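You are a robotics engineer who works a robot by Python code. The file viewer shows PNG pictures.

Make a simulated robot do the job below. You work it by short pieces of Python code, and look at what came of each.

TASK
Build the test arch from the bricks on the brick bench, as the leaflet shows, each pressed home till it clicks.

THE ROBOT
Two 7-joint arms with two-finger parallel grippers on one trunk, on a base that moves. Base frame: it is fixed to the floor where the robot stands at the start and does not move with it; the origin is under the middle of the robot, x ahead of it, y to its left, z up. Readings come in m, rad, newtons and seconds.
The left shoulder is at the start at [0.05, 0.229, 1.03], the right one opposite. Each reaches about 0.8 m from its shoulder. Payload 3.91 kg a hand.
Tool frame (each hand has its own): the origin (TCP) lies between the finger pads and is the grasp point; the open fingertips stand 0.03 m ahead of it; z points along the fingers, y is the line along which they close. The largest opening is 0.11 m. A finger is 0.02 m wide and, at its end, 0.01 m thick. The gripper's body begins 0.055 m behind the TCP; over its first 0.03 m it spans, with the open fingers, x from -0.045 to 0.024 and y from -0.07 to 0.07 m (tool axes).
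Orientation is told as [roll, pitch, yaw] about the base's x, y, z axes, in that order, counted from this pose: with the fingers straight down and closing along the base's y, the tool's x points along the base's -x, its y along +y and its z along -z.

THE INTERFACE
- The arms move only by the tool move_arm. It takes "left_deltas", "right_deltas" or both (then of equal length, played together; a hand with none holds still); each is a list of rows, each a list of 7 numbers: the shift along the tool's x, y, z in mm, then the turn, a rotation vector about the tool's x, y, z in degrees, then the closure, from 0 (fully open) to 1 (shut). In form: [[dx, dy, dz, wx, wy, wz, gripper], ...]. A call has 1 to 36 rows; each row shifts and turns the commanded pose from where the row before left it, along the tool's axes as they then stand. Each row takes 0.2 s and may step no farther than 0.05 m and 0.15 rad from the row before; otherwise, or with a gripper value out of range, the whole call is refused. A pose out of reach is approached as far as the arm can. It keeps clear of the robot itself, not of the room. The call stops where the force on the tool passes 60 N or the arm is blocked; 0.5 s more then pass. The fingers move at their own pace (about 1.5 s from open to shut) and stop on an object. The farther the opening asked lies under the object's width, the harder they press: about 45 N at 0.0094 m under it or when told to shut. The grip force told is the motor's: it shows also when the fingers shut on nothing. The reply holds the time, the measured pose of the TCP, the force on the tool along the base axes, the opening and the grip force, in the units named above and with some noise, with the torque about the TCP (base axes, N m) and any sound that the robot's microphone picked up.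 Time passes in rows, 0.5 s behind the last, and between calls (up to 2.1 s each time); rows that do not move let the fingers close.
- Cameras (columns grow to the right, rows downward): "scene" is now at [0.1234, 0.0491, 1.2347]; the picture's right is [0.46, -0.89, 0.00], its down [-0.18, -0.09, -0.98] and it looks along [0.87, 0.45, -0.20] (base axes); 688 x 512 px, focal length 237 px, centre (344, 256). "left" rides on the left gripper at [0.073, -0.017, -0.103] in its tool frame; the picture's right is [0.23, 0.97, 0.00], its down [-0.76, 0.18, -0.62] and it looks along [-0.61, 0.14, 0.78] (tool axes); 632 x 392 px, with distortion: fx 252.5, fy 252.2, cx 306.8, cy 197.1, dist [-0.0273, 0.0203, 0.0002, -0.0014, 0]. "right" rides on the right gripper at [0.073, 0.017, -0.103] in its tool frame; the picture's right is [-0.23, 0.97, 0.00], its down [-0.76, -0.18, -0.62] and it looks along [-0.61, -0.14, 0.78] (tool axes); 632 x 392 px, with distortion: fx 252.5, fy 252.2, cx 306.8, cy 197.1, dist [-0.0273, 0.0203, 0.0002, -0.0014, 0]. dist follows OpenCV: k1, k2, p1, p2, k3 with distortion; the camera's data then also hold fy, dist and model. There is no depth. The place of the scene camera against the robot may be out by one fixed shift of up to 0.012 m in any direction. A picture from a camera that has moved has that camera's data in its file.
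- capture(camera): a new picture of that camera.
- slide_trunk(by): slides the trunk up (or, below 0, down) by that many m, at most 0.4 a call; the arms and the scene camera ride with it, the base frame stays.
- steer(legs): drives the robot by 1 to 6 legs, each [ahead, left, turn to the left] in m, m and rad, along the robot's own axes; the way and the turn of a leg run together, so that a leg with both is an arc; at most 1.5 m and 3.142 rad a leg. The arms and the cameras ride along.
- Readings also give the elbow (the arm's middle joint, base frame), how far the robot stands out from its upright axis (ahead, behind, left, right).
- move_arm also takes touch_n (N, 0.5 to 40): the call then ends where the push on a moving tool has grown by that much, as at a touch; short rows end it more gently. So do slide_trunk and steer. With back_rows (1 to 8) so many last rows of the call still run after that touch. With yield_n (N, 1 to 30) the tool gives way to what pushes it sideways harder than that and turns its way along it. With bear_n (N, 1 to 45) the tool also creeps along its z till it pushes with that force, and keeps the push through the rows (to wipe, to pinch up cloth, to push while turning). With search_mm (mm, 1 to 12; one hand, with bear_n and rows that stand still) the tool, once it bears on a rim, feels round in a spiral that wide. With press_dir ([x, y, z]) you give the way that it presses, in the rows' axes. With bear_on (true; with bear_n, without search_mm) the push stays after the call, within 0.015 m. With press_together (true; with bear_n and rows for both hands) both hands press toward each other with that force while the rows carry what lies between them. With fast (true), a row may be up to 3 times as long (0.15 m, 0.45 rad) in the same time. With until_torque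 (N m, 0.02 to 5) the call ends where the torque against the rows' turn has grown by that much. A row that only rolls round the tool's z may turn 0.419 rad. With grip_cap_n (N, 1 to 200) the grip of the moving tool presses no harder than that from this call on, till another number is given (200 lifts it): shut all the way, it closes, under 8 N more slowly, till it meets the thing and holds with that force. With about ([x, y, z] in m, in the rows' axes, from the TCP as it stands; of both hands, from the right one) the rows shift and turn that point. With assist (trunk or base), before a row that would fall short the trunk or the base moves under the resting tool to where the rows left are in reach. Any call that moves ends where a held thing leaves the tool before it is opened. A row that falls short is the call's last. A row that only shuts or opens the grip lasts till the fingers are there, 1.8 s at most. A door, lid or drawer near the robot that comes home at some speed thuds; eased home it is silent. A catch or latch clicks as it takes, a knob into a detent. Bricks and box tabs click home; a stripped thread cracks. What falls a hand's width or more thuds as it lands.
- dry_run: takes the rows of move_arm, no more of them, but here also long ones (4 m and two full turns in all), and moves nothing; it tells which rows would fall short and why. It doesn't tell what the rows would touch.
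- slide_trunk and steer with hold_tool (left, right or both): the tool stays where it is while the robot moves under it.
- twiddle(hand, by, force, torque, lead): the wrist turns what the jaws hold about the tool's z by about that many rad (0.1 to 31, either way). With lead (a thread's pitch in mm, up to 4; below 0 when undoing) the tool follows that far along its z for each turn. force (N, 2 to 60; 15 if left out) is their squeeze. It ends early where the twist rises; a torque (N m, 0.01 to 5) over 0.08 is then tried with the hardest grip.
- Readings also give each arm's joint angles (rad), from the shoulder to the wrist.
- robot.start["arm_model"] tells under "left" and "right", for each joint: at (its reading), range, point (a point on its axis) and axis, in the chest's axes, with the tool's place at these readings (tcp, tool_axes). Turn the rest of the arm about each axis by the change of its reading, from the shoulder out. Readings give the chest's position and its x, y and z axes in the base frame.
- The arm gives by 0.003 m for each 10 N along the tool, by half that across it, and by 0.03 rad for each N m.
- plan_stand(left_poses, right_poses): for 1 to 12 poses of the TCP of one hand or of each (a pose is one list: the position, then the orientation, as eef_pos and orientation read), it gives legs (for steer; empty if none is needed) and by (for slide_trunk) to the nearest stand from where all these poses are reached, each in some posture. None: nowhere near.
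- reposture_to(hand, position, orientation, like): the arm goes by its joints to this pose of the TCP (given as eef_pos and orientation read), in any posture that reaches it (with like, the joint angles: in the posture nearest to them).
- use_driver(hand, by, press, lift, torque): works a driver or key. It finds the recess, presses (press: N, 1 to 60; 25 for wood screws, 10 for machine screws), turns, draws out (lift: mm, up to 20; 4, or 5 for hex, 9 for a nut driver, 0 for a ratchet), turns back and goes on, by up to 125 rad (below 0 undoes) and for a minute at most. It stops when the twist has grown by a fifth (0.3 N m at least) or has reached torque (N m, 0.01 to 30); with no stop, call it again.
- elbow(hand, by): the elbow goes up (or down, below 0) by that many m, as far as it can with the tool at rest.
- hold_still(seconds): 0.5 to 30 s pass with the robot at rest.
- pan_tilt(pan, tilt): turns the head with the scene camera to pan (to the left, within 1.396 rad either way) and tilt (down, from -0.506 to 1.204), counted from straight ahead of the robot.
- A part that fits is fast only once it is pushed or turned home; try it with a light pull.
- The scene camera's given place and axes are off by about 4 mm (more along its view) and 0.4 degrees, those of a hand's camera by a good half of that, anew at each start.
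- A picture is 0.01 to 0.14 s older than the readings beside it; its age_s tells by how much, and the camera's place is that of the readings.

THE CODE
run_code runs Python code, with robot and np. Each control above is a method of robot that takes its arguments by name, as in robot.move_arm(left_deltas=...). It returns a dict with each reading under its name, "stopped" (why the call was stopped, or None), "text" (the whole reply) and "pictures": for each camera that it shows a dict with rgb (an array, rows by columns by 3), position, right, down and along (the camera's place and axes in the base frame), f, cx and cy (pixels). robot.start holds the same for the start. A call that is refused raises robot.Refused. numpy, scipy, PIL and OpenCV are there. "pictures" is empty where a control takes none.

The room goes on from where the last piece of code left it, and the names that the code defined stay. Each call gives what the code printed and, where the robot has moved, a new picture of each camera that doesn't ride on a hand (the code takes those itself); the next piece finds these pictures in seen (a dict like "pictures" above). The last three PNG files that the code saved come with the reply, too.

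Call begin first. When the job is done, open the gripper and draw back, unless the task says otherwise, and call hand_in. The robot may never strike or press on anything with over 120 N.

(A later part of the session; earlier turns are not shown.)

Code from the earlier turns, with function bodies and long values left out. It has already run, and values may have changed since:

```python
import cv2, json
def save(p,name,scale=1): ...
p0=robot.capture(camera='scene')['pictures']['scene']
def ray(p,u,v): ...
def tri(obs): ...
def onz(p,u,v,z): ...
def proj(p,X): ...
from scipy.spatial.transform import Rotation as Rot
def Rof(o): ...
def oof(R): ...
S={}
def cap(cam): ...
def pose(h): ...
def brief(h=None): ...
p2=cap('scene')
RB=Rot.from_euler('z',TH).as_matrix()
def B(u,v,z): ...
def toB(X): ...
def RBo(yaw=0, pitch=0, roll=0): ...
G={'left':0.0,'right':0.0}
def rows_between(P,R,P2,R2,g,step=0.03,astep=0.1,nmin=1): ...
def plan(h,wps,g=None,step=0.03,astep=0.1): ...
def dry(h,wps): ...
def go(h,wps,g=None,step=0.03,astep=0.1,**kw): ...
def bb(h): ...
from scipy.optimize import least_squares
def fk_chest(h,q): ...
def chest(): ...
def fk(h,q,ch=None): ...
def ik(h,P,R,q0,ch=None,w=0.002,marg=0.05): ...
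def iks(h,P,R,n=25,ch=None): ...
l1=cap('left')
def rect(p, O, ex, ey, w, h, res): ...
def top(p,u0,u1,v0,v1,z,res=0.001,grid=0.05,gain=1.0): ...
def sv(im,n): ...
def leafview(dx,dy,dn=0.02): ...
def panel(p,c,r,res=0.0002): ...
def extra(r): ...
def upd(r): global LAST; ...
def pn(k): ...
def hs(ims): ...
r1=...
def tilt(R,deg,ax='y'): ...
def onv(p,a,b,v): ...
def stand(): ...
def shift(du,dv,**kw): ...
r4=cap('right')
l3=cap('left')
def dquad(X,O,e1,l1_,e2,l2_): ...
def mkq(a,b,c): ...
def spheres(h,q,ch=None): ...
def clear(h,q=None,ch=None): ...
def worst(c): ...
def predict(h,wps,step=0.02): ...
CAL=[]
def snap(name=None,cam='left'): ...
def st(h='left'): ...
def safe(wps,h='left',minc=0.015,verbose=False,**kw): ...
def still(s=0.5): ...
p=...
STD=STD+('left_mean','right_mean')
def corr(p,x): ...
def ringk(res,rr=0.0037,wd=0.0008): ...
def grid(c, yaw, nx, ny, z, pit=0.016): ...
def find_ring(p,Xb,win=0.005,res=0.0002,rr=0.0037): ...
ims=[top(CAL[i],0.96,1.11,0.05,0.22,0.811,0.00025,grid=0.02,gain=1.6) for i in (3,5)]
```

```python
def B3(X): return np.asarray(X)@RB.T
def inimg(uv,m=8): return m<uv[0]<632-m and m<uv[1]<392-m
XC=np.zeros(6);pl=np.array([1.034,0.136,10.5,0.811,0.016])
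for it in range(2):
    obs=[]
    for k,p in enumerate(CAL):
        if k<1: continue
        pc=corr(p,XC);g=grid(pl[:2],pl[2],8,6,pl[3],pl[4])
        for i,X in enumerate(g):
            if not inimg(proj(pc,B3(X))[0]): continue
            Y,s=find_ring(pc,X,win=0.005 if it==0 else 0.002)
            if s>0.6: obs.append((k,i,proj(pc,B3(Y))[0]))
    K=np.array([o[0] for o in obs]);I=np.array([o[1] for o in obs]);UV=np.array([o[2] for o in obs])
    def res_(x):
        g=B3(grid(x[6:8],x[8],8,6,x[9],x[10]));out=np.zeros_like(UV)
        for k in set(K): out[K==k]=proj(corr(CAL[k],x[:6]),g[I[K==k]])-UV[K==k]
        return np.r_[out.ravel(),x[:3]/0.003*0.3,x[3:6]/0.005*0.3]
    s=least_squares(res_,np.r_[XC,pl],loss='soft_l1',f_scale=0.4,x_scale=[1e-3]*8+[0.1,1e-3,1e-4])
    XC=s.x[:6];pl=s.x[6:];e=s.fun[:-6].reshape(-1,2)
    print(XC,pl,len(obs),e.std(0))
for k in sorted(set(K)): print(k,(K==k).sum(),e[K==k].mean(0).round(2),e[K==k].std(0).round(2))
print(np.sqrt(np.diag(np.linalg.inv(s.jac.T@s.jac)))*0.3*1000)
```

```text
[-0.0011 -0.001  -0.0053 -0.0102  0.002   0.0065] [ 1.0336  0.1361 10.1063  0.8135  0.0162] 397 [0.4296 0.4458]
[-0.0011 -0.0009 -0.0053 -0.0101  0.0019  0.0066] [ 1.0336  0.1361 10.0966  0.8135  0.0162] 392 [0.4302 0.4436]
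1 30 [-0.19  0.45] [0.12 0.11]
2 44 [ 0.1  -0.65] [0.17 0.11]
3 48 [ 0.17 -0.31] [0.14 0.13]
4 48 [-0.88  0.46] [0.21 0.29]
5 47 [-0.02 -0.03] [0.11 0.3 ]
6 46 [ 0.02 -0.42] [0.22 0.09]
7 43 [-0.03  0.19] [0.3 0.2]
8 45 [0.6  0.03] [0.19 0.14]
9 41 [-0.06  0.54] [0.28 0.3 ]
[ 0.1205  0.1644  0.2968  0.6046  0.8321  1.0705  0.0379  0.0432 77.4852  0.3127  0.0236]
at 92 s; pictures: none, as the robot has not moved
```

```python
ks=sorted(set(K))
def pert(p,d):
    q=dict(p);Rr=Rot.from_rotvec(d[3:]).as_matrix()
    q['position']=p['P']+Rr@(np.array(p['position'])-p['P'])+d[:3]
    for k in('right','down','along'): q[k]=Rr@p[k]
    return q
def fitcal(fixp=None,sp=0.0004,sr=0.002):
    def res2(x):
        pit=fixp or x[10]
        g=B3(grid(x[6:8],x[8],8,6,x[9],pit));out=np.zeros_like(UV);D=x[11:].reshape(-1,6)
        for n,k in enumerate(ks): out[K==k]=proj(pert(corr(CAL[k],x[:6]),D[n]),g[I[K==k]])-UV[K==k]
        return np.r_[out.ravel()/0.15,x[:3]/np.array([0.002,0.002,0.004]),x[3:6]/0.004,(D/np.array([sp]*3+[sr]*3)).ravel(),(x[10]-0.016)/0.001]
    s=least_squares(res2,np.r_[XC,pl,np.zeros(6*len(ks))],loss='soft_l1',f_scale=2,x_scale=[1e-3]*8+[0.1,1e-3,1e-4]+[1e-3]*6*len(ks))
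    print('cost',s.cost,'XC',s.x[:6]*1000,'pl',s.x[6:10],s.x[10]*1000,'rms',(s.fun[:UV.size]*0.15).std())
    print('sd',(np.sqrt(np.diag(np.linalg.inv(s.jac.T@s.jac)))*1000)[:11].round(2))
    print((s.x[11:].reshape(-1,6)*1000).round(2));return s.x
xa=fitcal();xb=fitcal(0.016)
for p in CAL[1:]:
    Rn=np.stack([p['right'],p['down'],p['along']],1);print(p['R'].T@(p['position']-p['P']),(p['R'].T@Rn).ravel())
```

```text
cost 124.12954645249063 XC [-1.1148  0.3483 -1.9332  1.4482  3.7818  0.7865] pl [ 1.0334  0.1362 10.4662  0.8121] 16.048723661395947 rms 0.07774532218663771
sd [  0.39   1.17   1.47   0.99   2.52   2.94   0.25   0.25 217.99   1.84   0.05]
[[ 0.51  0.39  0.06  1.35 -2.94  0.59]
 [-0.85 -0.15  0.13 -0.15 -1.01 -0.08]
 [-0.88 -0.29  0.11 -0.04 -0.68  0.61]
 [ 0.47  0.01  0.15 -2.01 -1.58  1.03]
 [ 0.31 -0.1  -0.32 -2.67  0.63 -1.3 ]
 [-0.02  0.3  -0.07 -3.35  0.03  1.25]
 [ 0.05  0.02  0.72 -1.39  0.05 -1.16]
 [-0.83  0.05  0.09 -1.05  1.08 -0.99]
 [ 0.87 -0.21 -1.52 -1.24 -2.92  0.51]]
cost 124.53213336746407 XC [-1.1585  0.3116 -1.5266  1.4748  3.754   0.8303] pl [ 1.0333  0.1361 10.4631  0.8124] 16.0 rms 0.07778606460475668
sd [  0.39   1.17   1.4    0.99   2.52   2.95   0.24   0.25 218.3    1.81   1.  ]
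[[ 0.55  0.4  -0.12  1.34 -2.76  0.61]
 [-0.85 -0.15  0.1  -0.15 -1.   -0.08]
 [-0.92 -0.29  0.26 -0.01 -0.73  0.62]
 [ 0.44  0.    0.24 -1.97 -1.59  1.03]
 [ 0.27 -0.14 -0.17 -2.64  0.63 -1.3 ]
 [-0.03  0.31 -0.15 -3.41  0.09  1.26]
 [ 0.1   0.07  0.65 -1.33 -0.01 -1.17]
 [-0.85  0.08  0.04 -1.04  1.1  -0.99]
 [ 0.93 -0.25 -1.52 -1.3  -2.97  0.5 ]]
[ 0.0755 -0.0172 -0.1017] [ 0.2278 -0.762  -0.6062  0.9737  0.1782  0.142  -0.0001 -0.6225  0.7825]
[ 0.0715 -0.0167 -0.1017] [ 0.229  -0.7618 -0.606   0.9734  0.1791  0.1426 -0.0002 -0.6226  0.7826]
[ 0.0724 -0.0171 -0.1018] [ 0.2248 -0.7616 -0.6079  0.9744  0.1765  0.1391  0.0015 -0.6235  0.7818]
[ 0.072  -0.0168 -0.1015] [ 0.2273 -0.7611 -0.6074  0.9738  0.1774  0.1422 -0.0003 -0.6239  0.7815]
[ 0.0736 -0.0172 -0.1022] [ 0.2274 -0.7617 -0.6068  0.9738  0.178   0.1414  0.0004 -0.6231  0.7822]
[ 0.0731 -0.016  -0.1023] [ 0.2245 -0.7621 -0.6073  0.9745  0.1764  0.139   0.0011 -0.623   0.7822]
[ 0.0729 -0.0167 -0.1023] [ 0.2284 -0.7619 -0.6061  0.9735  0.179   0.1418  0.0005 -0.6225  0.7826]
[ 0.073  -0.0197 -0.1012] [ 0.2288 -0.7593 -0.6093  0.9735  0.1779  0.1438 -0.0007 -0.6261  0.7797]
[ 0.0741 -0.017  -0.1028] [ 0.2271 -0.761  -0.6076  0.9738  0.1753  0.1443 -0.0033 -0.6245  0.7811]
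at 92 s; pictures: none, as the robot has not moved
```

```python
T_NOM=np.array([0.073,-0.017,-0.102]);RN=np.array([[0.2272,-0.7615,-0.6071],[0.9739,0.1777,0.1418],[0,-0.6234,0.7819]]);U,_,Vt=np.linalg.svd(RN);RN=U@Vt
def fromtcp(p):
    q=dict(p);q['position']=p['P']+p['R']@T_NOM;q['right'],q['down'],q['along']=(p['R']@RN).T;return q
CAL0=list(CAL);CAL=[fromtcp(p) for p in CAL0]
xc=fitcal(0.016)
CAL=CAL0
for p in CAL[1:]:
    Rn=np.stack([p['right'],p['down'],p['along']],1)
    print(toB(p['position']-fromtcp(p)['position'])*1000,toB(Rot.from_matrix(Rn@(p['R']@RN).T).as_rotvec())*1000)
```

```text
cost 124.64915584426603 XC [-1.1433 -0.516  -0.7695  2.0032  4.0958  0.8539] pl [ 1.033   0.1361 10.4764  0.8114] 16.0 rms 0.07788280411486118
sd [  0.4    1.2    1.46   0.99   2.56   2.98   0.23   0.24 220.93   1.87   1.  ]
[[-0.92 -0.2  -0.24 -1.48  2.57  1.13]
 [ 0.06  0.46 -0.21  0.36 -1.88  1.74]
 [-0.16 -0.56  0.18 -0.77 -1.99 -1.71]
 [ 0.44  1.11 -0.1  -0.85 -1.58  1.15]
 [ 0.4  -0.54  0.1  -2.38  0.22 -1.15]
 [-0.62  0.2   0.24 -2.92  0.96 -1.13]
 [-0.3  -0.12  1.   -1.32  0.42  0.09]
 [ 1.   -0.23 -0.17  0.38 -1.01  0.02]
 [ 0.11  0.21 -0.52  0.92 -3.5   0.18]]
[-2.4621 -0.6106 -0.3384] [-0.3115  1.0046  0.5685]
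[ 1.4111  0.5228 -0.3087] [-0.3668  0.9901  1.7496]
[ 0.6025 -0.0179 -0.1975] [-1.3062 -0.7313 -2.5571]
[ 0.3599  0.928  -0.5072] [0.6696 0.0833 0.0432]
[ 0.3426 -0.5667  0.1985] [-0.2302 -0.5339  0.1058]
[-0.9218 -0.2482  0.2985] [-0.0203 -1.3275 -2.8017]
[-0.2386 -0.1539  0.2495] [-0.1402 -1.2315  1.1559]
[ 2.4144 -1.2134 -0.7703] [ 3.2935 -0.6389  1.8256]
[-1.0304  0.4482  0.7815] [ 2.8828 -2.0242 -0.2046]
at 92 s; pictures: none, as the robot has not moved
```

```python
XC=xb[:6].copy();PL=np.array([1.0332,0.1361,10.47]);ZST=0.812
def snap(name=None,cam='left'):
    p=dict(cap(cam)); p['P'],p['R']=pose(cam); p['w']=S[cam+'_gripper_width']
    if cam=='left': p=corr(p,XC)
    if name: save(p,name,2)
    return p
CC=[corr(p,XC) for p in CAL0]
def locate(ps,c,yaw,nx,ny,z,freez=False,win=0.006,thr=0.5,verbose=True):
    x=np.array([c[0],c[1],yaw,z])
    for it in range(2):
        ob=[]
        for k,p in enumerate(ps):
            for i,X in enumerate(grid(x[:2],x[2],nx,ny,x[3])):
                if not inimg(proj(p,B3(X))[0]): continue
                Y,s=find_ring(p,X,win=win if it==0 else 0.003)
                if s>thr: ob.append((k,i,proj(p,B3(Y))[0],s))
        if len(ob)<2: print('too few',len(ob)); return None
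        def f(y):
            g=B3(grid(y[:2],y[2],nx,ny,y[3]))
            return np.r_[np.concatenate([proj(ps[k],g[i])[0]-uv for k,i,uv,s in ob]),(y[3]-z)*(1 if freez else 1e5)]
        s=least_squares(f,x,loss='soft_l1',f_scale=0.5,x_scale=[1e-3,1e-3,1,1e-3]);x=s.x
    if verbose: print('loc',x,'n',len(ob),'rms',s.fun[:-1].std().round(2),'score',np.mean([o[3] for o in ob]).round(2))
    return x
locate([CC[1],CC[2],CC[9]],(1.058,-0.045),17,2,4,0.825,True)
locate([CC[1],CC[2],CC[3],CC[9]],(0.962,0.261),12,2,3,0.825,True)
locate([CC[7],CC[6]],(0.924,0.005),-13,2,3,0.825,True)
sv(hs([top(CC[2],1.0,1.15,-0.12,0.02,0.825,0.00025,0.02,1.6),top(CC[7],0.85,1.0,-0.05,0.09,0.825,0.00025,0.02,1.6)]),'a.png')
sv(top(CC[5],1.05,1.16,0.05,0.2,0.801,0.00025,0.01,1.6),'b.png')
```

```text
loc [ 1.0594 -0.045  18.8493  0.8213] n 16 rms 0.99 score 0.65
loc [ 0.9609  0.265  15.4226  0.8214] n 23 rms 0.89 score 0.68
loc [  0.9222   0.0051 -14.6626   0.8242] n 8 rms 0.19 score 0.63
at 92 s; pictures: a.png, b.png
```

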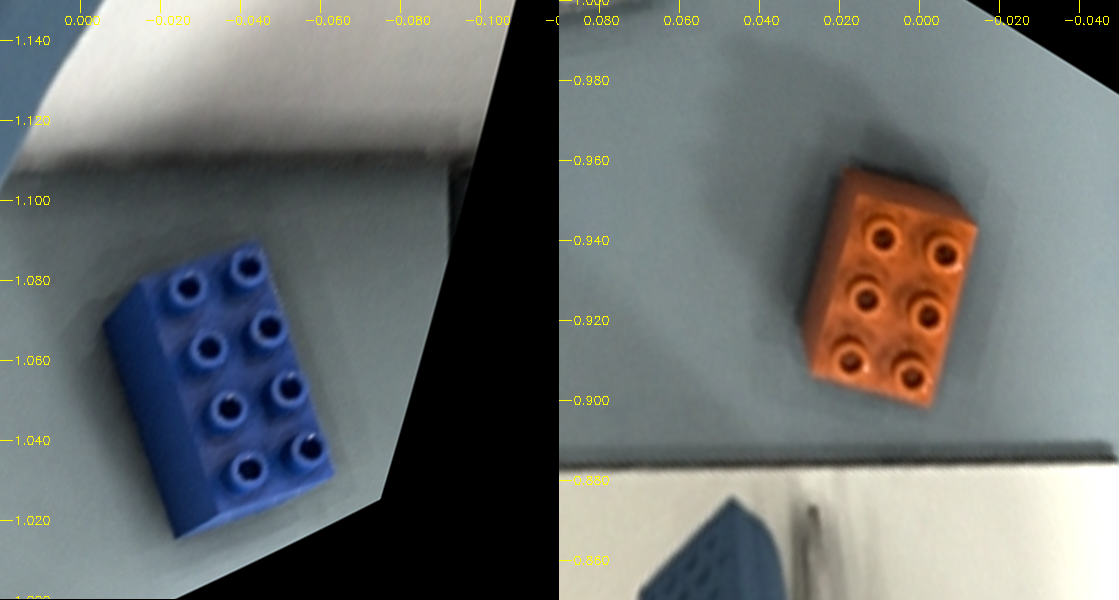

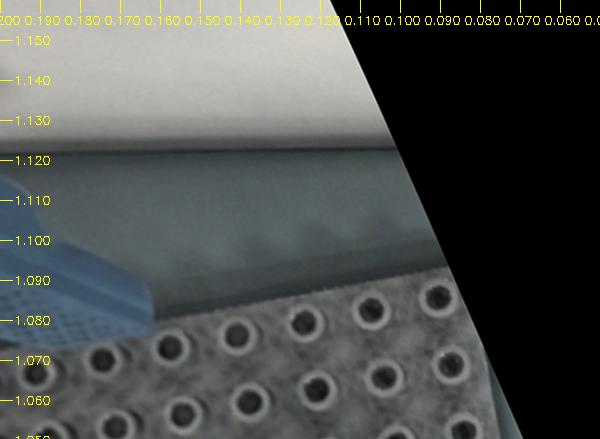

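```python
safe([(B(0.98,0.16,1.15),RBo(yaw=10))])
shift(0.0,-0.08)
st()
safe([(B(0.99,0.02,1.0),RBo(yaw=10))],g=0.9)
safe([(B(0.99,0.02,0.85),RBo(yaw=10))])
r=go('left',[(B(0.99,0.02,0.822),RBo(yaw=10))],step=0.002,touch_n=3); st()
still(); st()
p=snap('a.png')
```

```text
left B [0.9822 0.1605 1.1488] rpy [ 0.   -0.23 10.08] F [-0.2  0.1 -0.4] T [ 0.06  0.03 -0.01] w 0.1104 gf 0.0 elb [0.774 0.377 1.331]
   q [2.011, 1.119, -1.972, 1.503, -1.389, 1.58, -2.093] clear (0.093, 'wall', 'body') chest [0.3577 0.0406 1.2745]
chest [0.3577 0.0406 1.2745] heading -30.2 Lshoulder [0.516  0.2134 1.2745] out [0.534, 0.295, 0.563, 0.596]
None
chest [ 0.3563 -0.0403  1.2726] heading -30.1 Lshoulder [0.5145 0.1327 1.2727] out [0.535, 0.295, 0.562, 0.597]
left B [0.9829 0.0799 1.1485] rpy [ 0.11 -0.23 10.03] F [-0.7 -0.5  0.2] T [ 0.01 -0.01  0.  ] w 0.1104 gf 0.0 elb [0.772 0.296 1.332]
   q [2.009, 1.119, -1.972, 1.501, -1.389, 1.58, -2.094] clear (0.094, 'wall', 'body') chest [ 0.3563 -0.0403  1.2726]
left B [0.9887 0.0199 1.0011] rpy [-0.11  0.17  9.97] F [ 0.1 -0.2  0.8] T [-0.02  0.   -0.01] w 0.0115 gf 0.0 elb [0.807 0.238 1.294]
   q [1.71, 0.922, -2.065, 1.388, -1.407, 1.211, -2.025] clear (0.063, 'leaf', 'cam') chest [ 0.3576 -0.0401  1.2741]
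left B [0.9898 0.0177 0.8479] rpy [ 0.23 -0.4  10.08] F [-0.3 -0.  -0.9] T [ 0.03  0.   -0.03] w 0.0115 gf 0.0 elb [0.815 0.19  1.215]
   q [1.351, 0.754, -2.051, 1.096, -1.422, 0.937, -2.105] clear (0.04, 'leaf', 'fore') chest [ 0.3574 -0.0401  1.2736]
  >> stopped in row 13 (left hand): the force on the tool changed by as much as was asked; the commanded pose now lies on the row's line, as far along as the tool got
STOP stopped in row 13 (left hand): the force on the tool changed by as much as was asked; the commanded pose now lies on the row's line, as far along as the tool got
left B [0.9904 0.0215 0.8297] rpy [-0.06  0.29 10.03] F [0.1 0.2 0.4] T [-0.02  0.01  0.01] w 0.0115 gf 0.1 elb [0.814 0.183 1.2  ]
   q [1.297, 0.728, -2.03, 1.023, -1.395, 0.92, -2.157] clear (0.029, 'leaf', 'fore') chest [ 0.3573 -0.0402  1.2736]
left B [0.9897 0.0215 0.8301] rpy [-0.06  0.17 10.03] F [ 0.3 -0.1 -0.1] T [0.02 0.02 0.02] w 0.0115 gf 0.0 elb [0.816 0.186 1.203]
   q [1.299, 0.73, -2.032, 1.03, -1.4, 0.918, -2.152] clear (0.029, 'leaf', 'fore') chest [ 0.3575 -0.0402  1.2736]
at 102 s; pictures: scene, a.png
```

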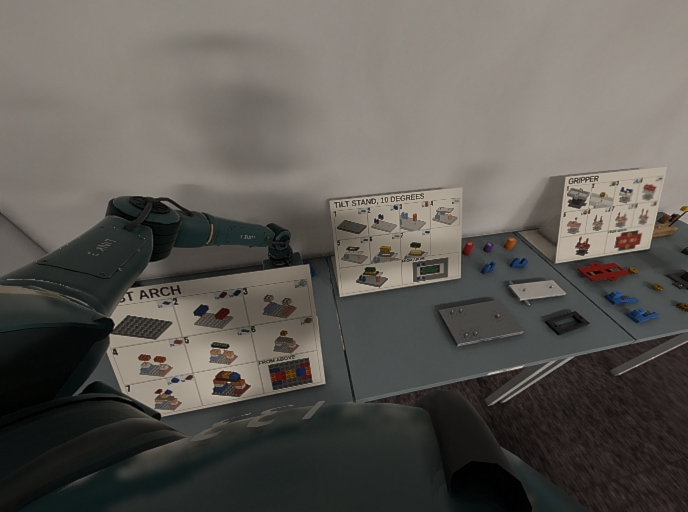

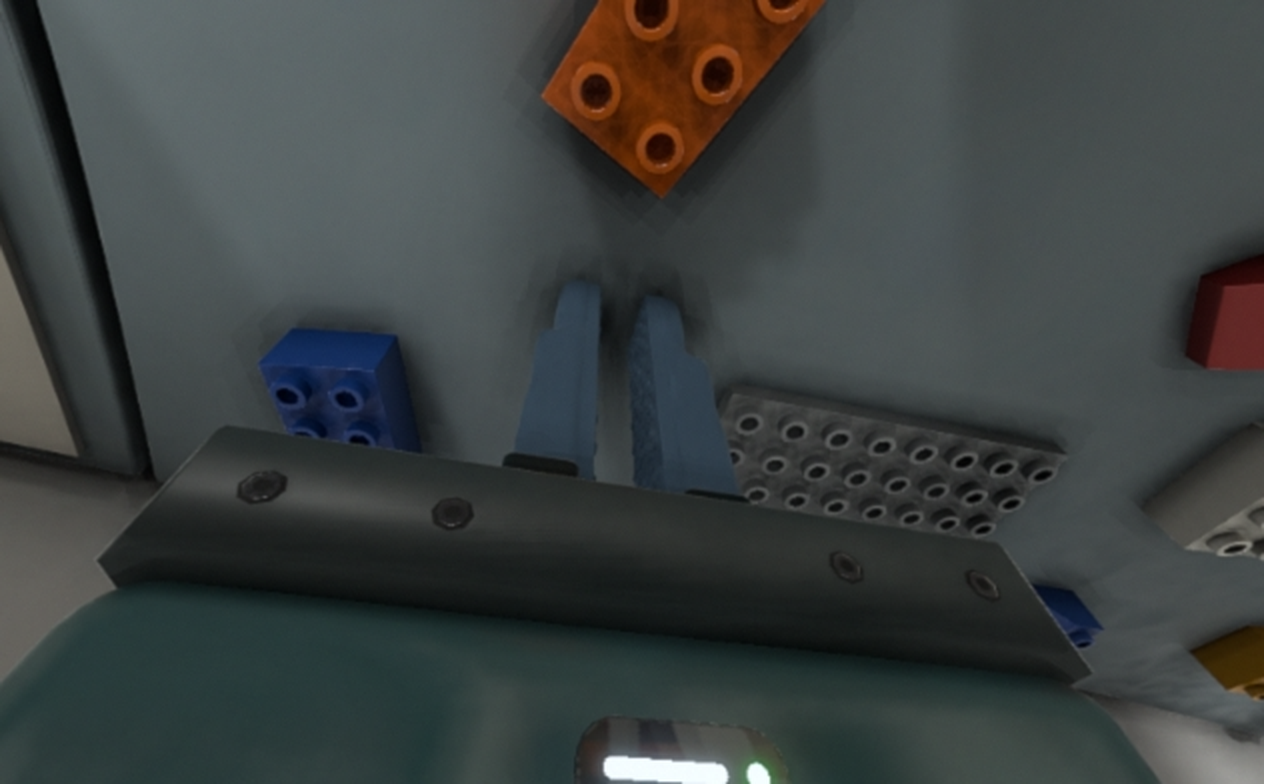

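```python
ZT=0.800;HB=0.0192;HS=0.0045
def gw(w): return float(np.clip(1-w/0.11,0,1))
def gpose(c,yaw,pitch,zc,dz=0,roll=0):
    R=RBo(yaw,pitch,roll);return B(c[0],c[1],zc+dz)-0.025*R[:,2],R
def fine(P,R,tol=0.0005,atol=0.004,n=3,h='left',**kw):
    for i in range(n):
        p,r=pose(h);e=np.linalg.norm(P-p);a=np.linalg.norm(Rot.from_matrix(r.T@R).as_rotvec())
        if e<tol and a<atol: break
        go(h,[(P,R)],**kw)
    p,r=pose(h);print('  fine err',(toB(p-P)*1000).round(1),np.degrees(toB(Rot.from_matrix(r@R.T).as_rotvec())).round(2),i)
safe([(B(0.99,0.02,0.90),RBo(yaw=10))],g=gw(0.056))
cb_=np.array([1.059,-0.045]);P,R=gpose(cb_,18.8,-15,0.814,0.05)
safe([(P,R)],verbose=True);fine(P,R);still();p=snap('a.png')
x=locate([p],cb_,18.8,2,4,ZT+HB+HS);locate([p],cb_,18.8,2,4,ZT+HB+HS,True)
predict('left',[gpose(x[:2],x[2],-15,0.814)])
```

```text
left B [0.9919 0.0232 0.9013] rpy [-0.17  0.06 10.08] F [-0.8  1.3 -0.1] T [-0.02  0.   -0.02] w 0.056 gf 0.1 elb [0.811 0.213 1.242]
   q [1.459, 0.841, -2.028, 1.222, -1.445, 1.035, -2.077] clear (0.07, 'leaf', 'fore') chest [ 0.3572 -0.0402  1.2736]
  -> [ 1.053 -0.047  0.888] worst (0.009, 'tilt', 'body') ikerr 0.0 q [ 1.41  0.54 -2.07  0.91 -1.6   0.95 -1.79] elb [0.821 0.121 1.221]
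 every row is in reach
Traceback (most recent call last):
  File "code32", line 14, in <module>
    safe([(P,R)],verbose=True);fine(P,R);still();p=snap('a.png')
    ~~~~^^^^^^^^^^^^^^^^^^^^^^
  File "code24", line 16, in safe
    if not ok: raise RuntimeError('not safe')
               ^^^^^^^^^^^^^^^^^^^^^^^^^^^^^^
RuntimeError: not safe
at 103 s; pictures: scene
```

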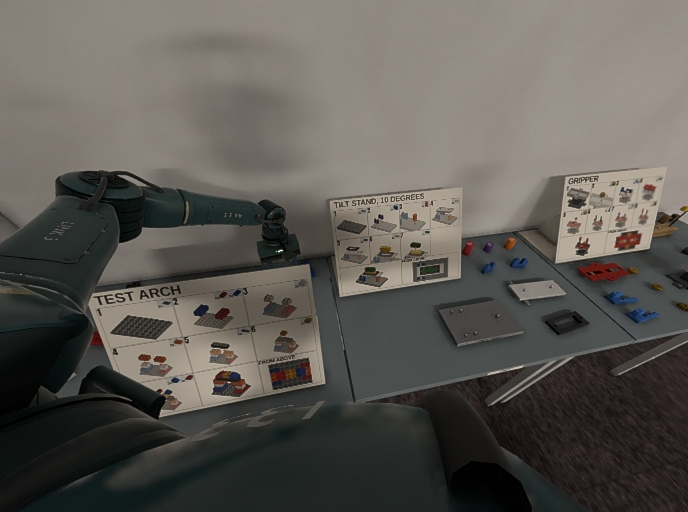

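```python
print(toB(onz(corr(l3,XC),361/2,171/2,0.804)),toB(onz(corr(l1,XC),130/2,84/2,0.804)),toB(onz(CC[1],103/2,153/2,0.804)),toB(onz(CC[1],66/2,0,0.804)))
print(toB(tri([(corr(l3,XC),361/2,171/2),(corr(l1,XC),130/2,84/2),(r1,166/2,95/2)])[0]))
print('top',toB(tri([(p2,967/2,383/2),(p0,968/2,308/2),(r4,122/2,585/2)])[0]))
# gripper body corners seen by own camera: rail ends at tool z=-0.055
p=CC[3]
def tool_ray(p,a,b):
    o,d=ray(p,a,b);return p['R'].T@(o-p['P']),p['R'].T@d
for nm,(a,b) in {'L':(228,426),'R':(992,541)}.items():
    o,d=tool_ray(p,a/2,b/2);print(nm,o+d*(-0.055-o[2])/d[2])
for nm,(a,b) in {'L2':(100,560),'R2':(1090,672),'greenL':(0,690),'greenR':(1150,784)}.items():
    o,d=tool_ray(p,a/2,b/2);print(nm,o+d*(0.022-o[0])/d[0])
```

```text
[ 0.9253 -0.1383  0.804 ] [ 0.9244 -0.1384  0.804 ] [ 1.1145 -0.1347  0.804 ] [ 1.0406 -0.1351  0.804 ]
[ 0.9233 -0.1368  0.8056]
top [ 1.0743 -0.1342  1.073 ]
L [ 0.0193 -0.0569 -0.055 ]
R [ 0.0198  0.0568 -0.055 ]
L2 [ 0.022  -0.0554 -0.0761]
R2 [ 0.022   0.0545 -0.0759]
greenL [ 0.022  -0.0539 -0.0867]
greenR [ 0.022   0.0513 -0.0869]
at 103 s; pictures: none, as the robot has not moved
```

```python
def spheres(h,q,ch=None):
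    P,R,pts=fk(h,q,ch);sh,el,wr=pts[1],pts[3],pts[5];out=[]
    for t in np.linspace(0.2,1,7): out.append((sh+(el-sh)*t,0.06,'upper'))
    for t in np.linspace(0,1,14): out.append((el+(wr-el)*t,0.055-0.01*t,'fore'))
    for z in(-0.16,-0.13): out.append((P+R@[0,0,z],0.04,'wrist'))
    for y in(-0.045,-0.02,0,0.02,0.045):
        for x in(-0.027,0.006):
            for z in(-0.068,-0.10): out.append((P+R@[x,y,z],0.02,'body'))
    out.append((P+R@[0.08,-0.017 if h=='left' else 0.017,-0.112],0.033,'cam'))
    w=max(S[h+'_gripper_width'],0.11*(1-G[h]))/2+0.007
    for y in(-w,w):
        for z in(-0.06,-0.04,-0.01,0.02): out.append((P+R@[0,y,z],0.013,'finger'))
    return toB(np.array([o[0] for o in out])),np.array([o[1] for o in out]),[o[2] for o in out]
safe([(P,R)],verbose=True);fine(P,R);still();p=snap('a.png')
x=locate([p],cb_,18.8,2,4,ZT+HB+HS);locate([p],cb_,18.8,2,4,ZT+HB+HS,True)
predict('left',[gpose(x[:2],x[2],-15,0.814)]);print(clear('left'))
```

```text
-> [ 1.053 -0.047  0.888] worst (0.017, 'tilt', 'body') ikerr 0.0 q [ 1.41  0.54 -2.07  0.91 -1.6   0.95 -1.79] elb [0.821 0.121 1.221]
 every row is in reach
left B [ 1.0517 -0.0476  0.888 ] rpy [ -0.   -14.95  18.56] F [-0.1 -0.2 -0.5] T [ 0.03 -0.01 -0.05] w 0.056 gf 0.1 elb [0.821 0.119 1.219]
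   q [1.403, 0.539, -2.054, 0.908, -1.613, 0.96, -1.796] clear (0.017, 'tilt', 'body') chest [ 0.3574 -0.0403  1.2736]
  fine err [-0.5  0.1 -0.2] [ 0.   -0.01 -0.35] 2
loc [ 1.0562 -0.0423 18.5425  0.8237] n 8 rms 0.26 score 0.63
loc [ 1.055  -0.043  18.5545  0.8259] n 8 rms 0.05 score 0.65
  -> [ 1.05  -0.044  0.838] worst (0.018, 'tilt', 'cam') ikerr 0.0 q [ 1.29  0.47 -2.04  0.75 -1.6   0.88 -1.85] elb [0.812 0.105 1.185]
{'leaf': (0.06, 'fore'), 'rib': (0.147, 'cam'), 'tilt': (0.017, 'body'), 'wall': (0.031, 'body'), 'lwall': (0.489, 'upper')}
at 107 s; pictures: scene, a.png
```

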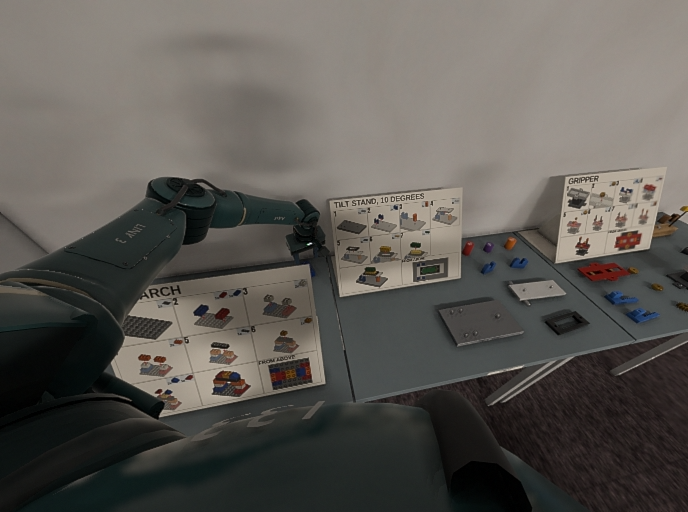

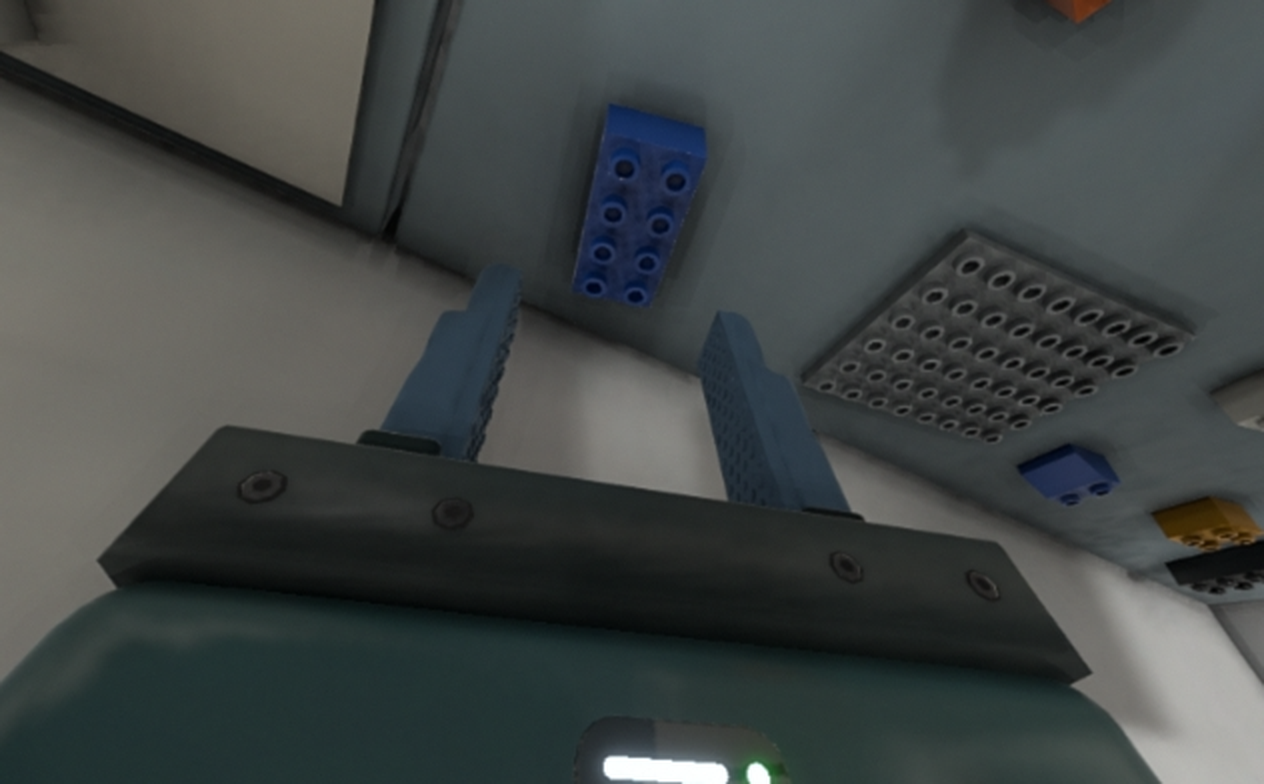

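```python
def grip(g,h='left',n=2,**kw):
    G[h]=g; r=upd(robot.move_arm(**{h+'_deltas':[[0,0,0,0,0,0,float(g)]]*n},**kw)); return r
P,R=gpose([1.0558,-0.0425],18.5,-15,0.814)
safe([(P,R)],step=0.01,touch_n=6);fine(P,R);still();pa=snap('a.png')
locate([pa],x[:2],x[2],2,4,ZT+HB+HS,True)
grip(1.0);still();st();pb=snap('b.png')
xg=locate([pb],x[:2],x[2],2,4,ZT+HB+HS,True)
```

```text
left B [ 1.0486 -0.0443  0.8398] rpy [  0.11 -14.9   18.45] F [ 0.6 -0.8 -0.1] T [ 0.03 -0.02  0.02] w 0.056 gf 0.0 elb [0.812 0.104 1.185]
   q [1.285, 0.471, -2.039, 0.757, -1.602, 0.885, -1.843] clear (0.018, 'tilt', 'cam') chest [ 0.3575 -0.0402  1.2736]
  fine err [ 0.2  0.1 -0.5] [0.09 0.08 0.04] 2
loc [ 1.0548 -0.0442 18.5508  0.8261] n 8 rms 0.04 score 0.68
left B [ 1.0498 -0.0449  0.838 ] rpy [ -0.17 -15.24  18.51] F [-0.3  0.6  0. ] T [-0.01 -0.02  0.  ] w 0.0302 gf 45.2 elb [0.811 0.106 1.186]
   q [1.286, 0.475, -2.04, 0.764, -1.611, 0.878, -1.834] clear (0.018, 'tilt', 'cam') chest [ 0.3574 -0.0403  1.2736]
loc [ 1.0553 -0.0437 18.8779  0.8256] n 8 rms 0.12 score 0.64
at 112 s; pictures: scene, a.png, b.png
```

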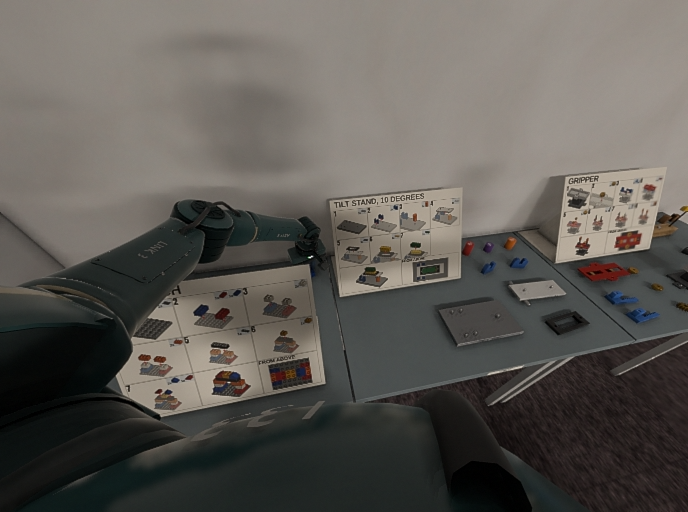

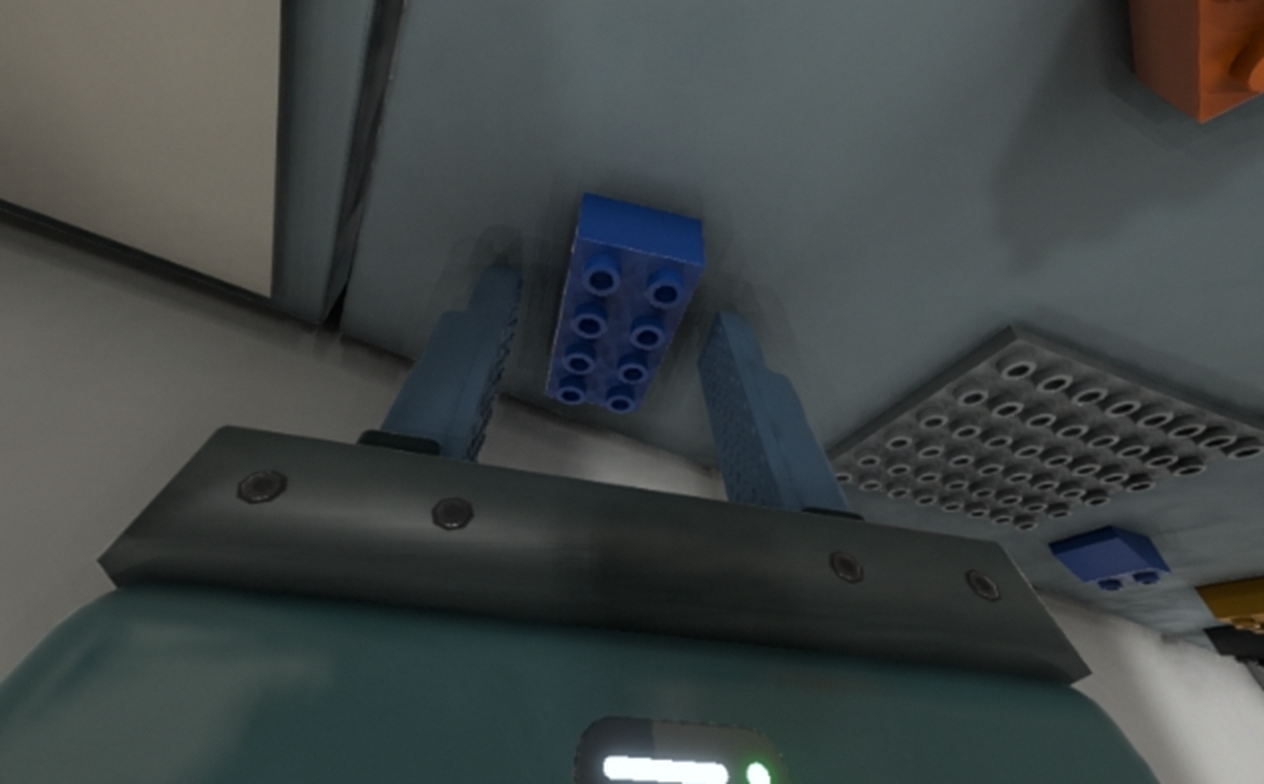

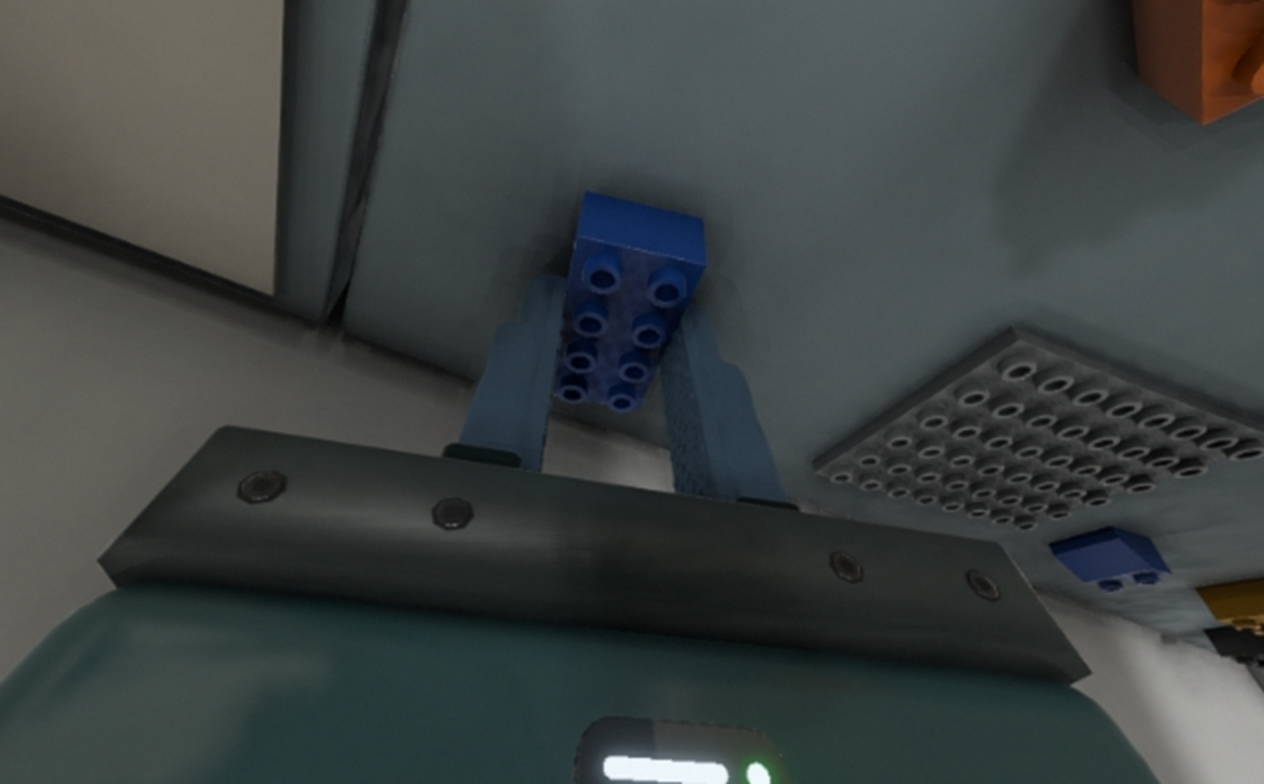

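```python
def mkT(R,t):
    T=np.eye(4);T[:3,:3]=R;T[:3,3]=t;return T
def objT(c,yaw,z): return mkT(RB@Rot.from_euler('z',yaw-90,degrees=True).as_matrix(),B(c[0],c[1],z))
def ap(T,X): return np.asarray(X)@T[:3,:3].T+T[:3,3]
def camT(p): return mkT(np.stack([p['right'],p['down'],p['along']],1),p['position'])
def studs(nx,ny,z,ox=0,oy=0): return np.array([[ox+(i-(nx-1)/2)*0.016,oy+(j-(ny-1)/2)*0.016,z] for i in range(nx) for j in range(ny)])
def ring3(p,X,e1,e2,win,res=0.0002):
    n=int(round((win+0.0064)/res));half=n*res
    im=rect(p,X-half*e1-half*e2,e1,e2,2*half+res*1.01,2*half+res*1.01,res).astype(np.float32).sum(2)
    m=cv2.matchTemplate(im,ringk(res),cv2.TM_CCOEFF_NORMED);i,j=np.unravel_index(m.argmax(),m.shape)
    if i in(0,m.shape[0]-1) or j in(0,m.shape[1]-1): return None,0
    di=0.5*(m[i-1,j]-m[i+1,j])/(m[i-1,j]-2*m[i,j]+m[i+1,j]);dj=0.5*(m[i,j-1]-m[i,j+1])/(m[i,j-1]-2*m[i,j]+m[i,j+1])
    c=(m.shape[0]-1)/2
    return X+(j+dj-c)*res*e1+(i+di-c)*res*e2,float(m[i,j])
def dT(x): return mkT(Rot.from_rotvec(x[3:6]).as_matrix(),x[:3])
def pnp(p,T0,pts,sig=(3,3,3,0.5,0.5,3),win=0.004,thr=0.55,name=''):
    sg=np.r_[np.array(sig[:3])/1000,np.radians(sig[3:])];x=np.zeros(6)
    for it in range(3):
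        T=T0@dT(x);I_=[];U_=[]
        for i,X in enumerate(ap(T,pts)):
            if not inimg(proj(p,X)[0]): continue
            Y,s=ring3(p,X,T[:3,0],T[:3,1],win if it==0 else (0.002 if it==1 else 0.0009))
            if s>thr: I_.append(i);U_.append(proj(p,Y)[0])
        if len(I_)<2: print(name,'too few studs');return None,None
        U_=np.array(U_)
        f=lambda y: np.r_[(proj(p,ap(T0@dT(y),pts[I_]))-U_).ravel()/0.1,y/sg]
        s=least_squares(f,x,loss='cauchy' if it else 'soft_l1',f_scale=2.5,x_scale=1e-3);x=s.x
    e=s.fun[:-6]*0.1
    print('  %s n=%d rms=%.2f med=%.2f d(mm)=%s rot=%s'%(name,len(I_),e.std(),np.median(abs(e)),(x[:3]*1000).round(2),np.degrees(x[3:]).round(2)))
    return T0@dT(x),U_
def boxlines(sx,sy,z0,z1):
    c=[(-sx/2,-sy/2),(sx/2,-sy/2),(sx/2,sy/2),(-sx/2,sy/2)];Ls=[]
    for i in range(4):
        a,b=c[i],c[(i+1)%4];Ls+=[((*a,z0),(*b,z0)),((*a,z1),(*b,z1)),((*a,z0),(*a,z1))]
    return np.array(Ls)
def overlay(p,items,name,box=(200,40,420,260),k=5,gain=1.5,dots=()):
    im=np.clip(cv2.resize(p['rgb'],None,fx=k,fy=k,interpolation=cv2.INTER_CUBIC)*float(gain),0,255).astype(np.uint8)
    def px(uv): return tuple(int(round(((t+0.5)*k-0.5)*16)) for t in uv)
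    for T,Ls,col in items:
        for a,b in Ls:
            uv=proj(p,ap(T,np.linspace(a,b,6)))
            for i in range(5): cv2.line(im,px(uv[i]),px(uv[i+1]),col,1,cv2.LINE_AA,4)
    for U_ in dots:
        if U_ is not None:
            for uv in U_: cv2.circle(im,px(uv),32,(0,255,0),-1,cv2.LINE_AA,4)
    im=im[box[1]*k:box[3]*k,box[0]*k:box[2]*k]
    if name: sv(im,name)
    return im
SZ=HB+HS
Tb,Ub=pnp(pb,objT(xg[:2],xg[2],xg[3]-SZ),studs(2,4,SZ),sig=(3,3,3,0.3,0.3,3),name='brick')
HELD=np.linalg.inv(camT(pb))@Tb
overlay(pb,[(Tb,boxlines(0.0318,0.0638,0,HB),(255,255,0))],'a.png',box=(240,80,400,230),k=7,dots=[Ub])
P,R=pose('left');safe([(P+[0,0,0.05],R)],step=0.015);still();p=snap()
Tb,Ub=pnp(p,camT(p)@HELD,studs(2,4,SZ),sig=(1,1,1,1,1,1),name='brick')
print(np.linalg.inv(mkT(p['R'],p['P']))@Tb)
```

```text
brick n=8 rms=0.08 med=0.04 d(mm)=[ 0.04  0.41 -0.25] rot=[ 0.31 -0.21 -0.07]
left B [ 1.0512 -0.0433  0.8886] rpy [ -0.17 -15.24  18.45] F [-0.3 -0.   0.3] T [-0.01  0.01 -0.02] w 0.0302 gf 44.8 elb [0.825 0.122 1.226]
   q [1.415, 0.55, -2.087, 0.935, -1.613, 0.935, -1.772] clear (0.02, 'tilt', 'body') chest [ 0.3575 -0.0399  1.2769]
  brick n=6 rms=0.07 med=0.05 d(mm)=[-0.01  0.52 -0.4 ] rot=[ 0.14 -0.1  -0.09]
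[[-0.0074 -0.9671 -0.2545  0.0053]
 [-1.      0.0069  0.0029 -0.0001]
 [-0.001   0.2545 -0.9671  0.0378]
 [ 0.      0.      0.      1.    ]]
at 114 s; pictures: scene, a.png
```

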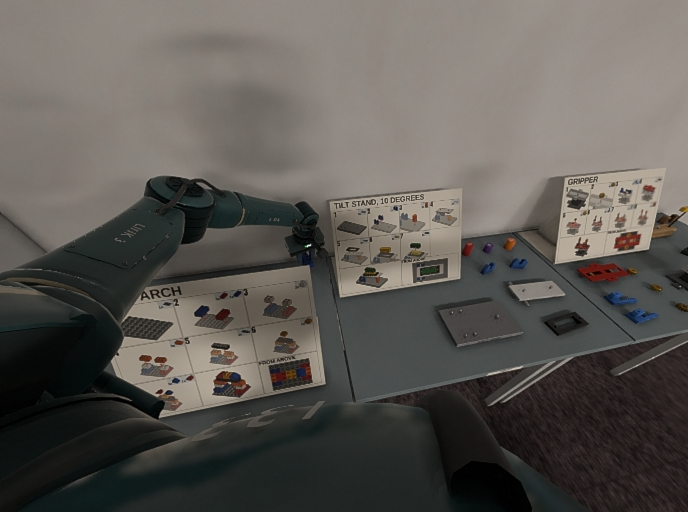

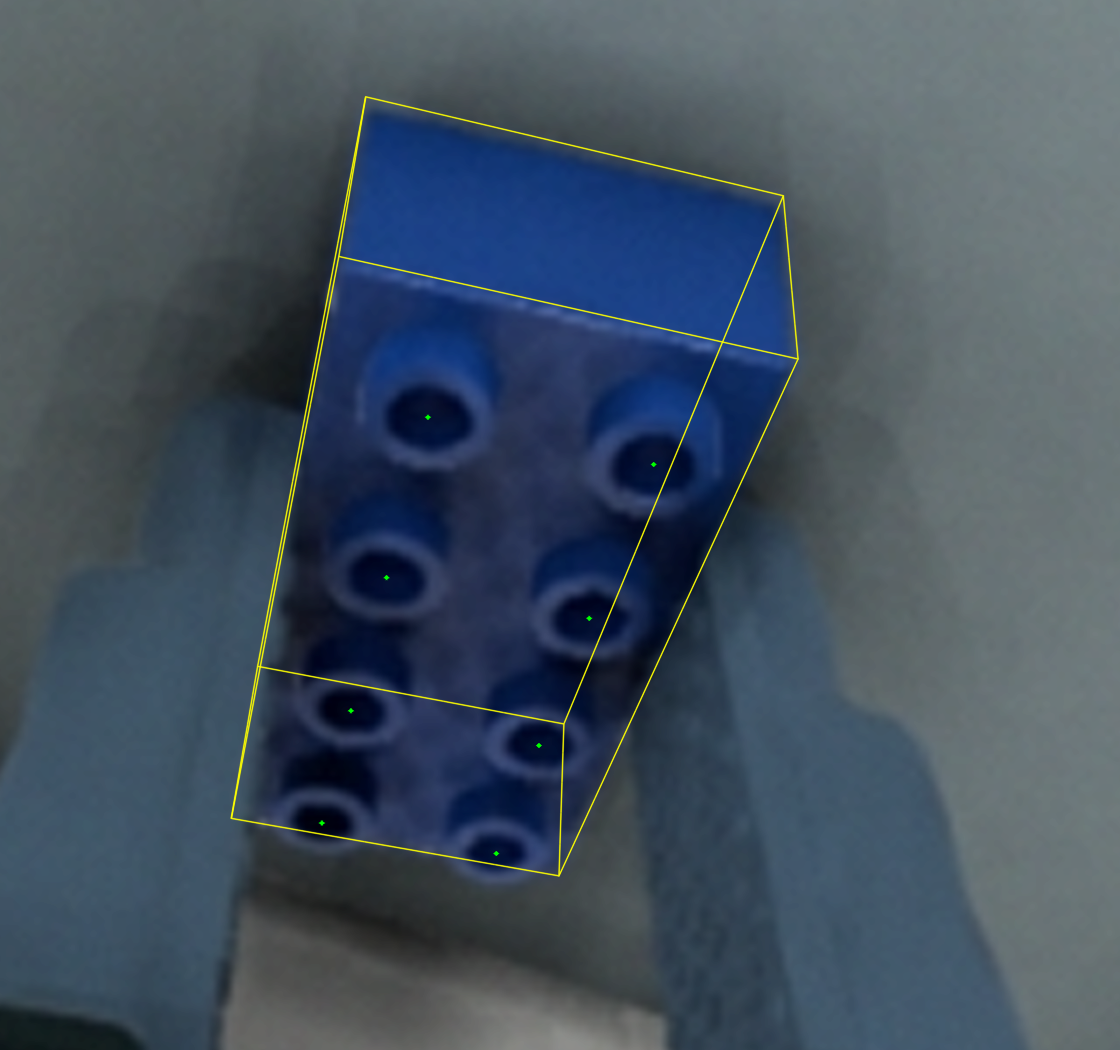

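```python
TPL=objT(PL[:2],PL[2],ZST-HS)
PST=studs(8,6,HS)
def toolT(): 
    P,R=pose('left');return mkT(R,P)
def slot(x,y,layer,rot=0): return mkT(Rot.from_euler('z',rot,degrees=True).as_matrix(),[x,y,layer*HB])
def up(d): return mkT(np.eye(3),[0,0,d])
def show(E): return 'xyz(mm) %s rot(deg) %s'%((E[:3,3]*1000).round(2),np.degrees(Rot.from_matrix(E[:3,:3]).as_rotvec()).round(2))
HELD=np.linalg.inv(camT(p))@Tb
TB_TOOL=np.linalg.inv(mkT(p['R'],p['P']))@Tb
def tool_for(Tw):
    T=Tw@np.linalg.inv(TB_TOOL);return T[:3,3],T[:3,:3]
def measure(SL,bst,name=None,hs=(0.5,0.5,0.5,0.5,0.5,0.5),pst=None):
    global TPL,HELD,pm,Tb,Ub,Up
    pm=snap()
    Tp,Up=pnp(pm,TPL,PST if pst is None else pst,sig=(3,3,3,0.4,0.4,1),name='plate')
    Tb,Ub=pnp(pm,camT(pm)@HELD,bst,sig=hs,win=0.003,name='brick')
    E=np.linalg.inv(Tp@SL)@Tb
    print('  brick vs slot',show(E))
    return Tp,Tb,E
SL=slot(-0.048,0,0)
safe([tool_for(up(0.05)@TPL@SL),tool_for(up(0.018)@TPL@SL)]);still()
Tp,Tb,E=measure(SL,studs(2,4,SZ))
overlay(pm,[(Tb,boxlines(0.0318,0.0638,0,HB),(255,255,0)),(Tp@SL,boxlines(0.0318,0.0638,0,0.0001),(255,0,0)),(Tp,boxlines(0.128,0.096,0,0.0001),(0,255,255))],'a.png',box=(60,20,420,250),k=4,dots=[Ub,Up])
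```

```text
left B [1.0165 0.1821 0.865 ] rpy [  0.29 -14.78  10.71] F [ 0.6 -0.6 -0.6] T [-0.01 -0.03  0.  ] w 0.0302 gf 44.2 elb [0.771 0.302 1.234]
   q [1.395, 1.147, -2.107, 1.314, -1.747, 0.737, -2.079] clear (0.032, 'leaf', 'fore') chest [ 0.3578 -0.0405  1.2723]
  plate n=34 rms=0.09 med=0.03 d(mm)=[-0.25 -1.27  0.29] rot=[ 0.1  -0.13 -0.06]
  brick n=8 rms=0.07 med=0.04 d(mm)=[-0.08 -0.11  0.05] rot=[-0.2   0.02  0.02]
  brick vs slot xyz(mm) [-0.01 -1.91 19.88] rot(deg) [-0.3   0.4   0.05]
at 117 s; pictures: scene, a.png
```

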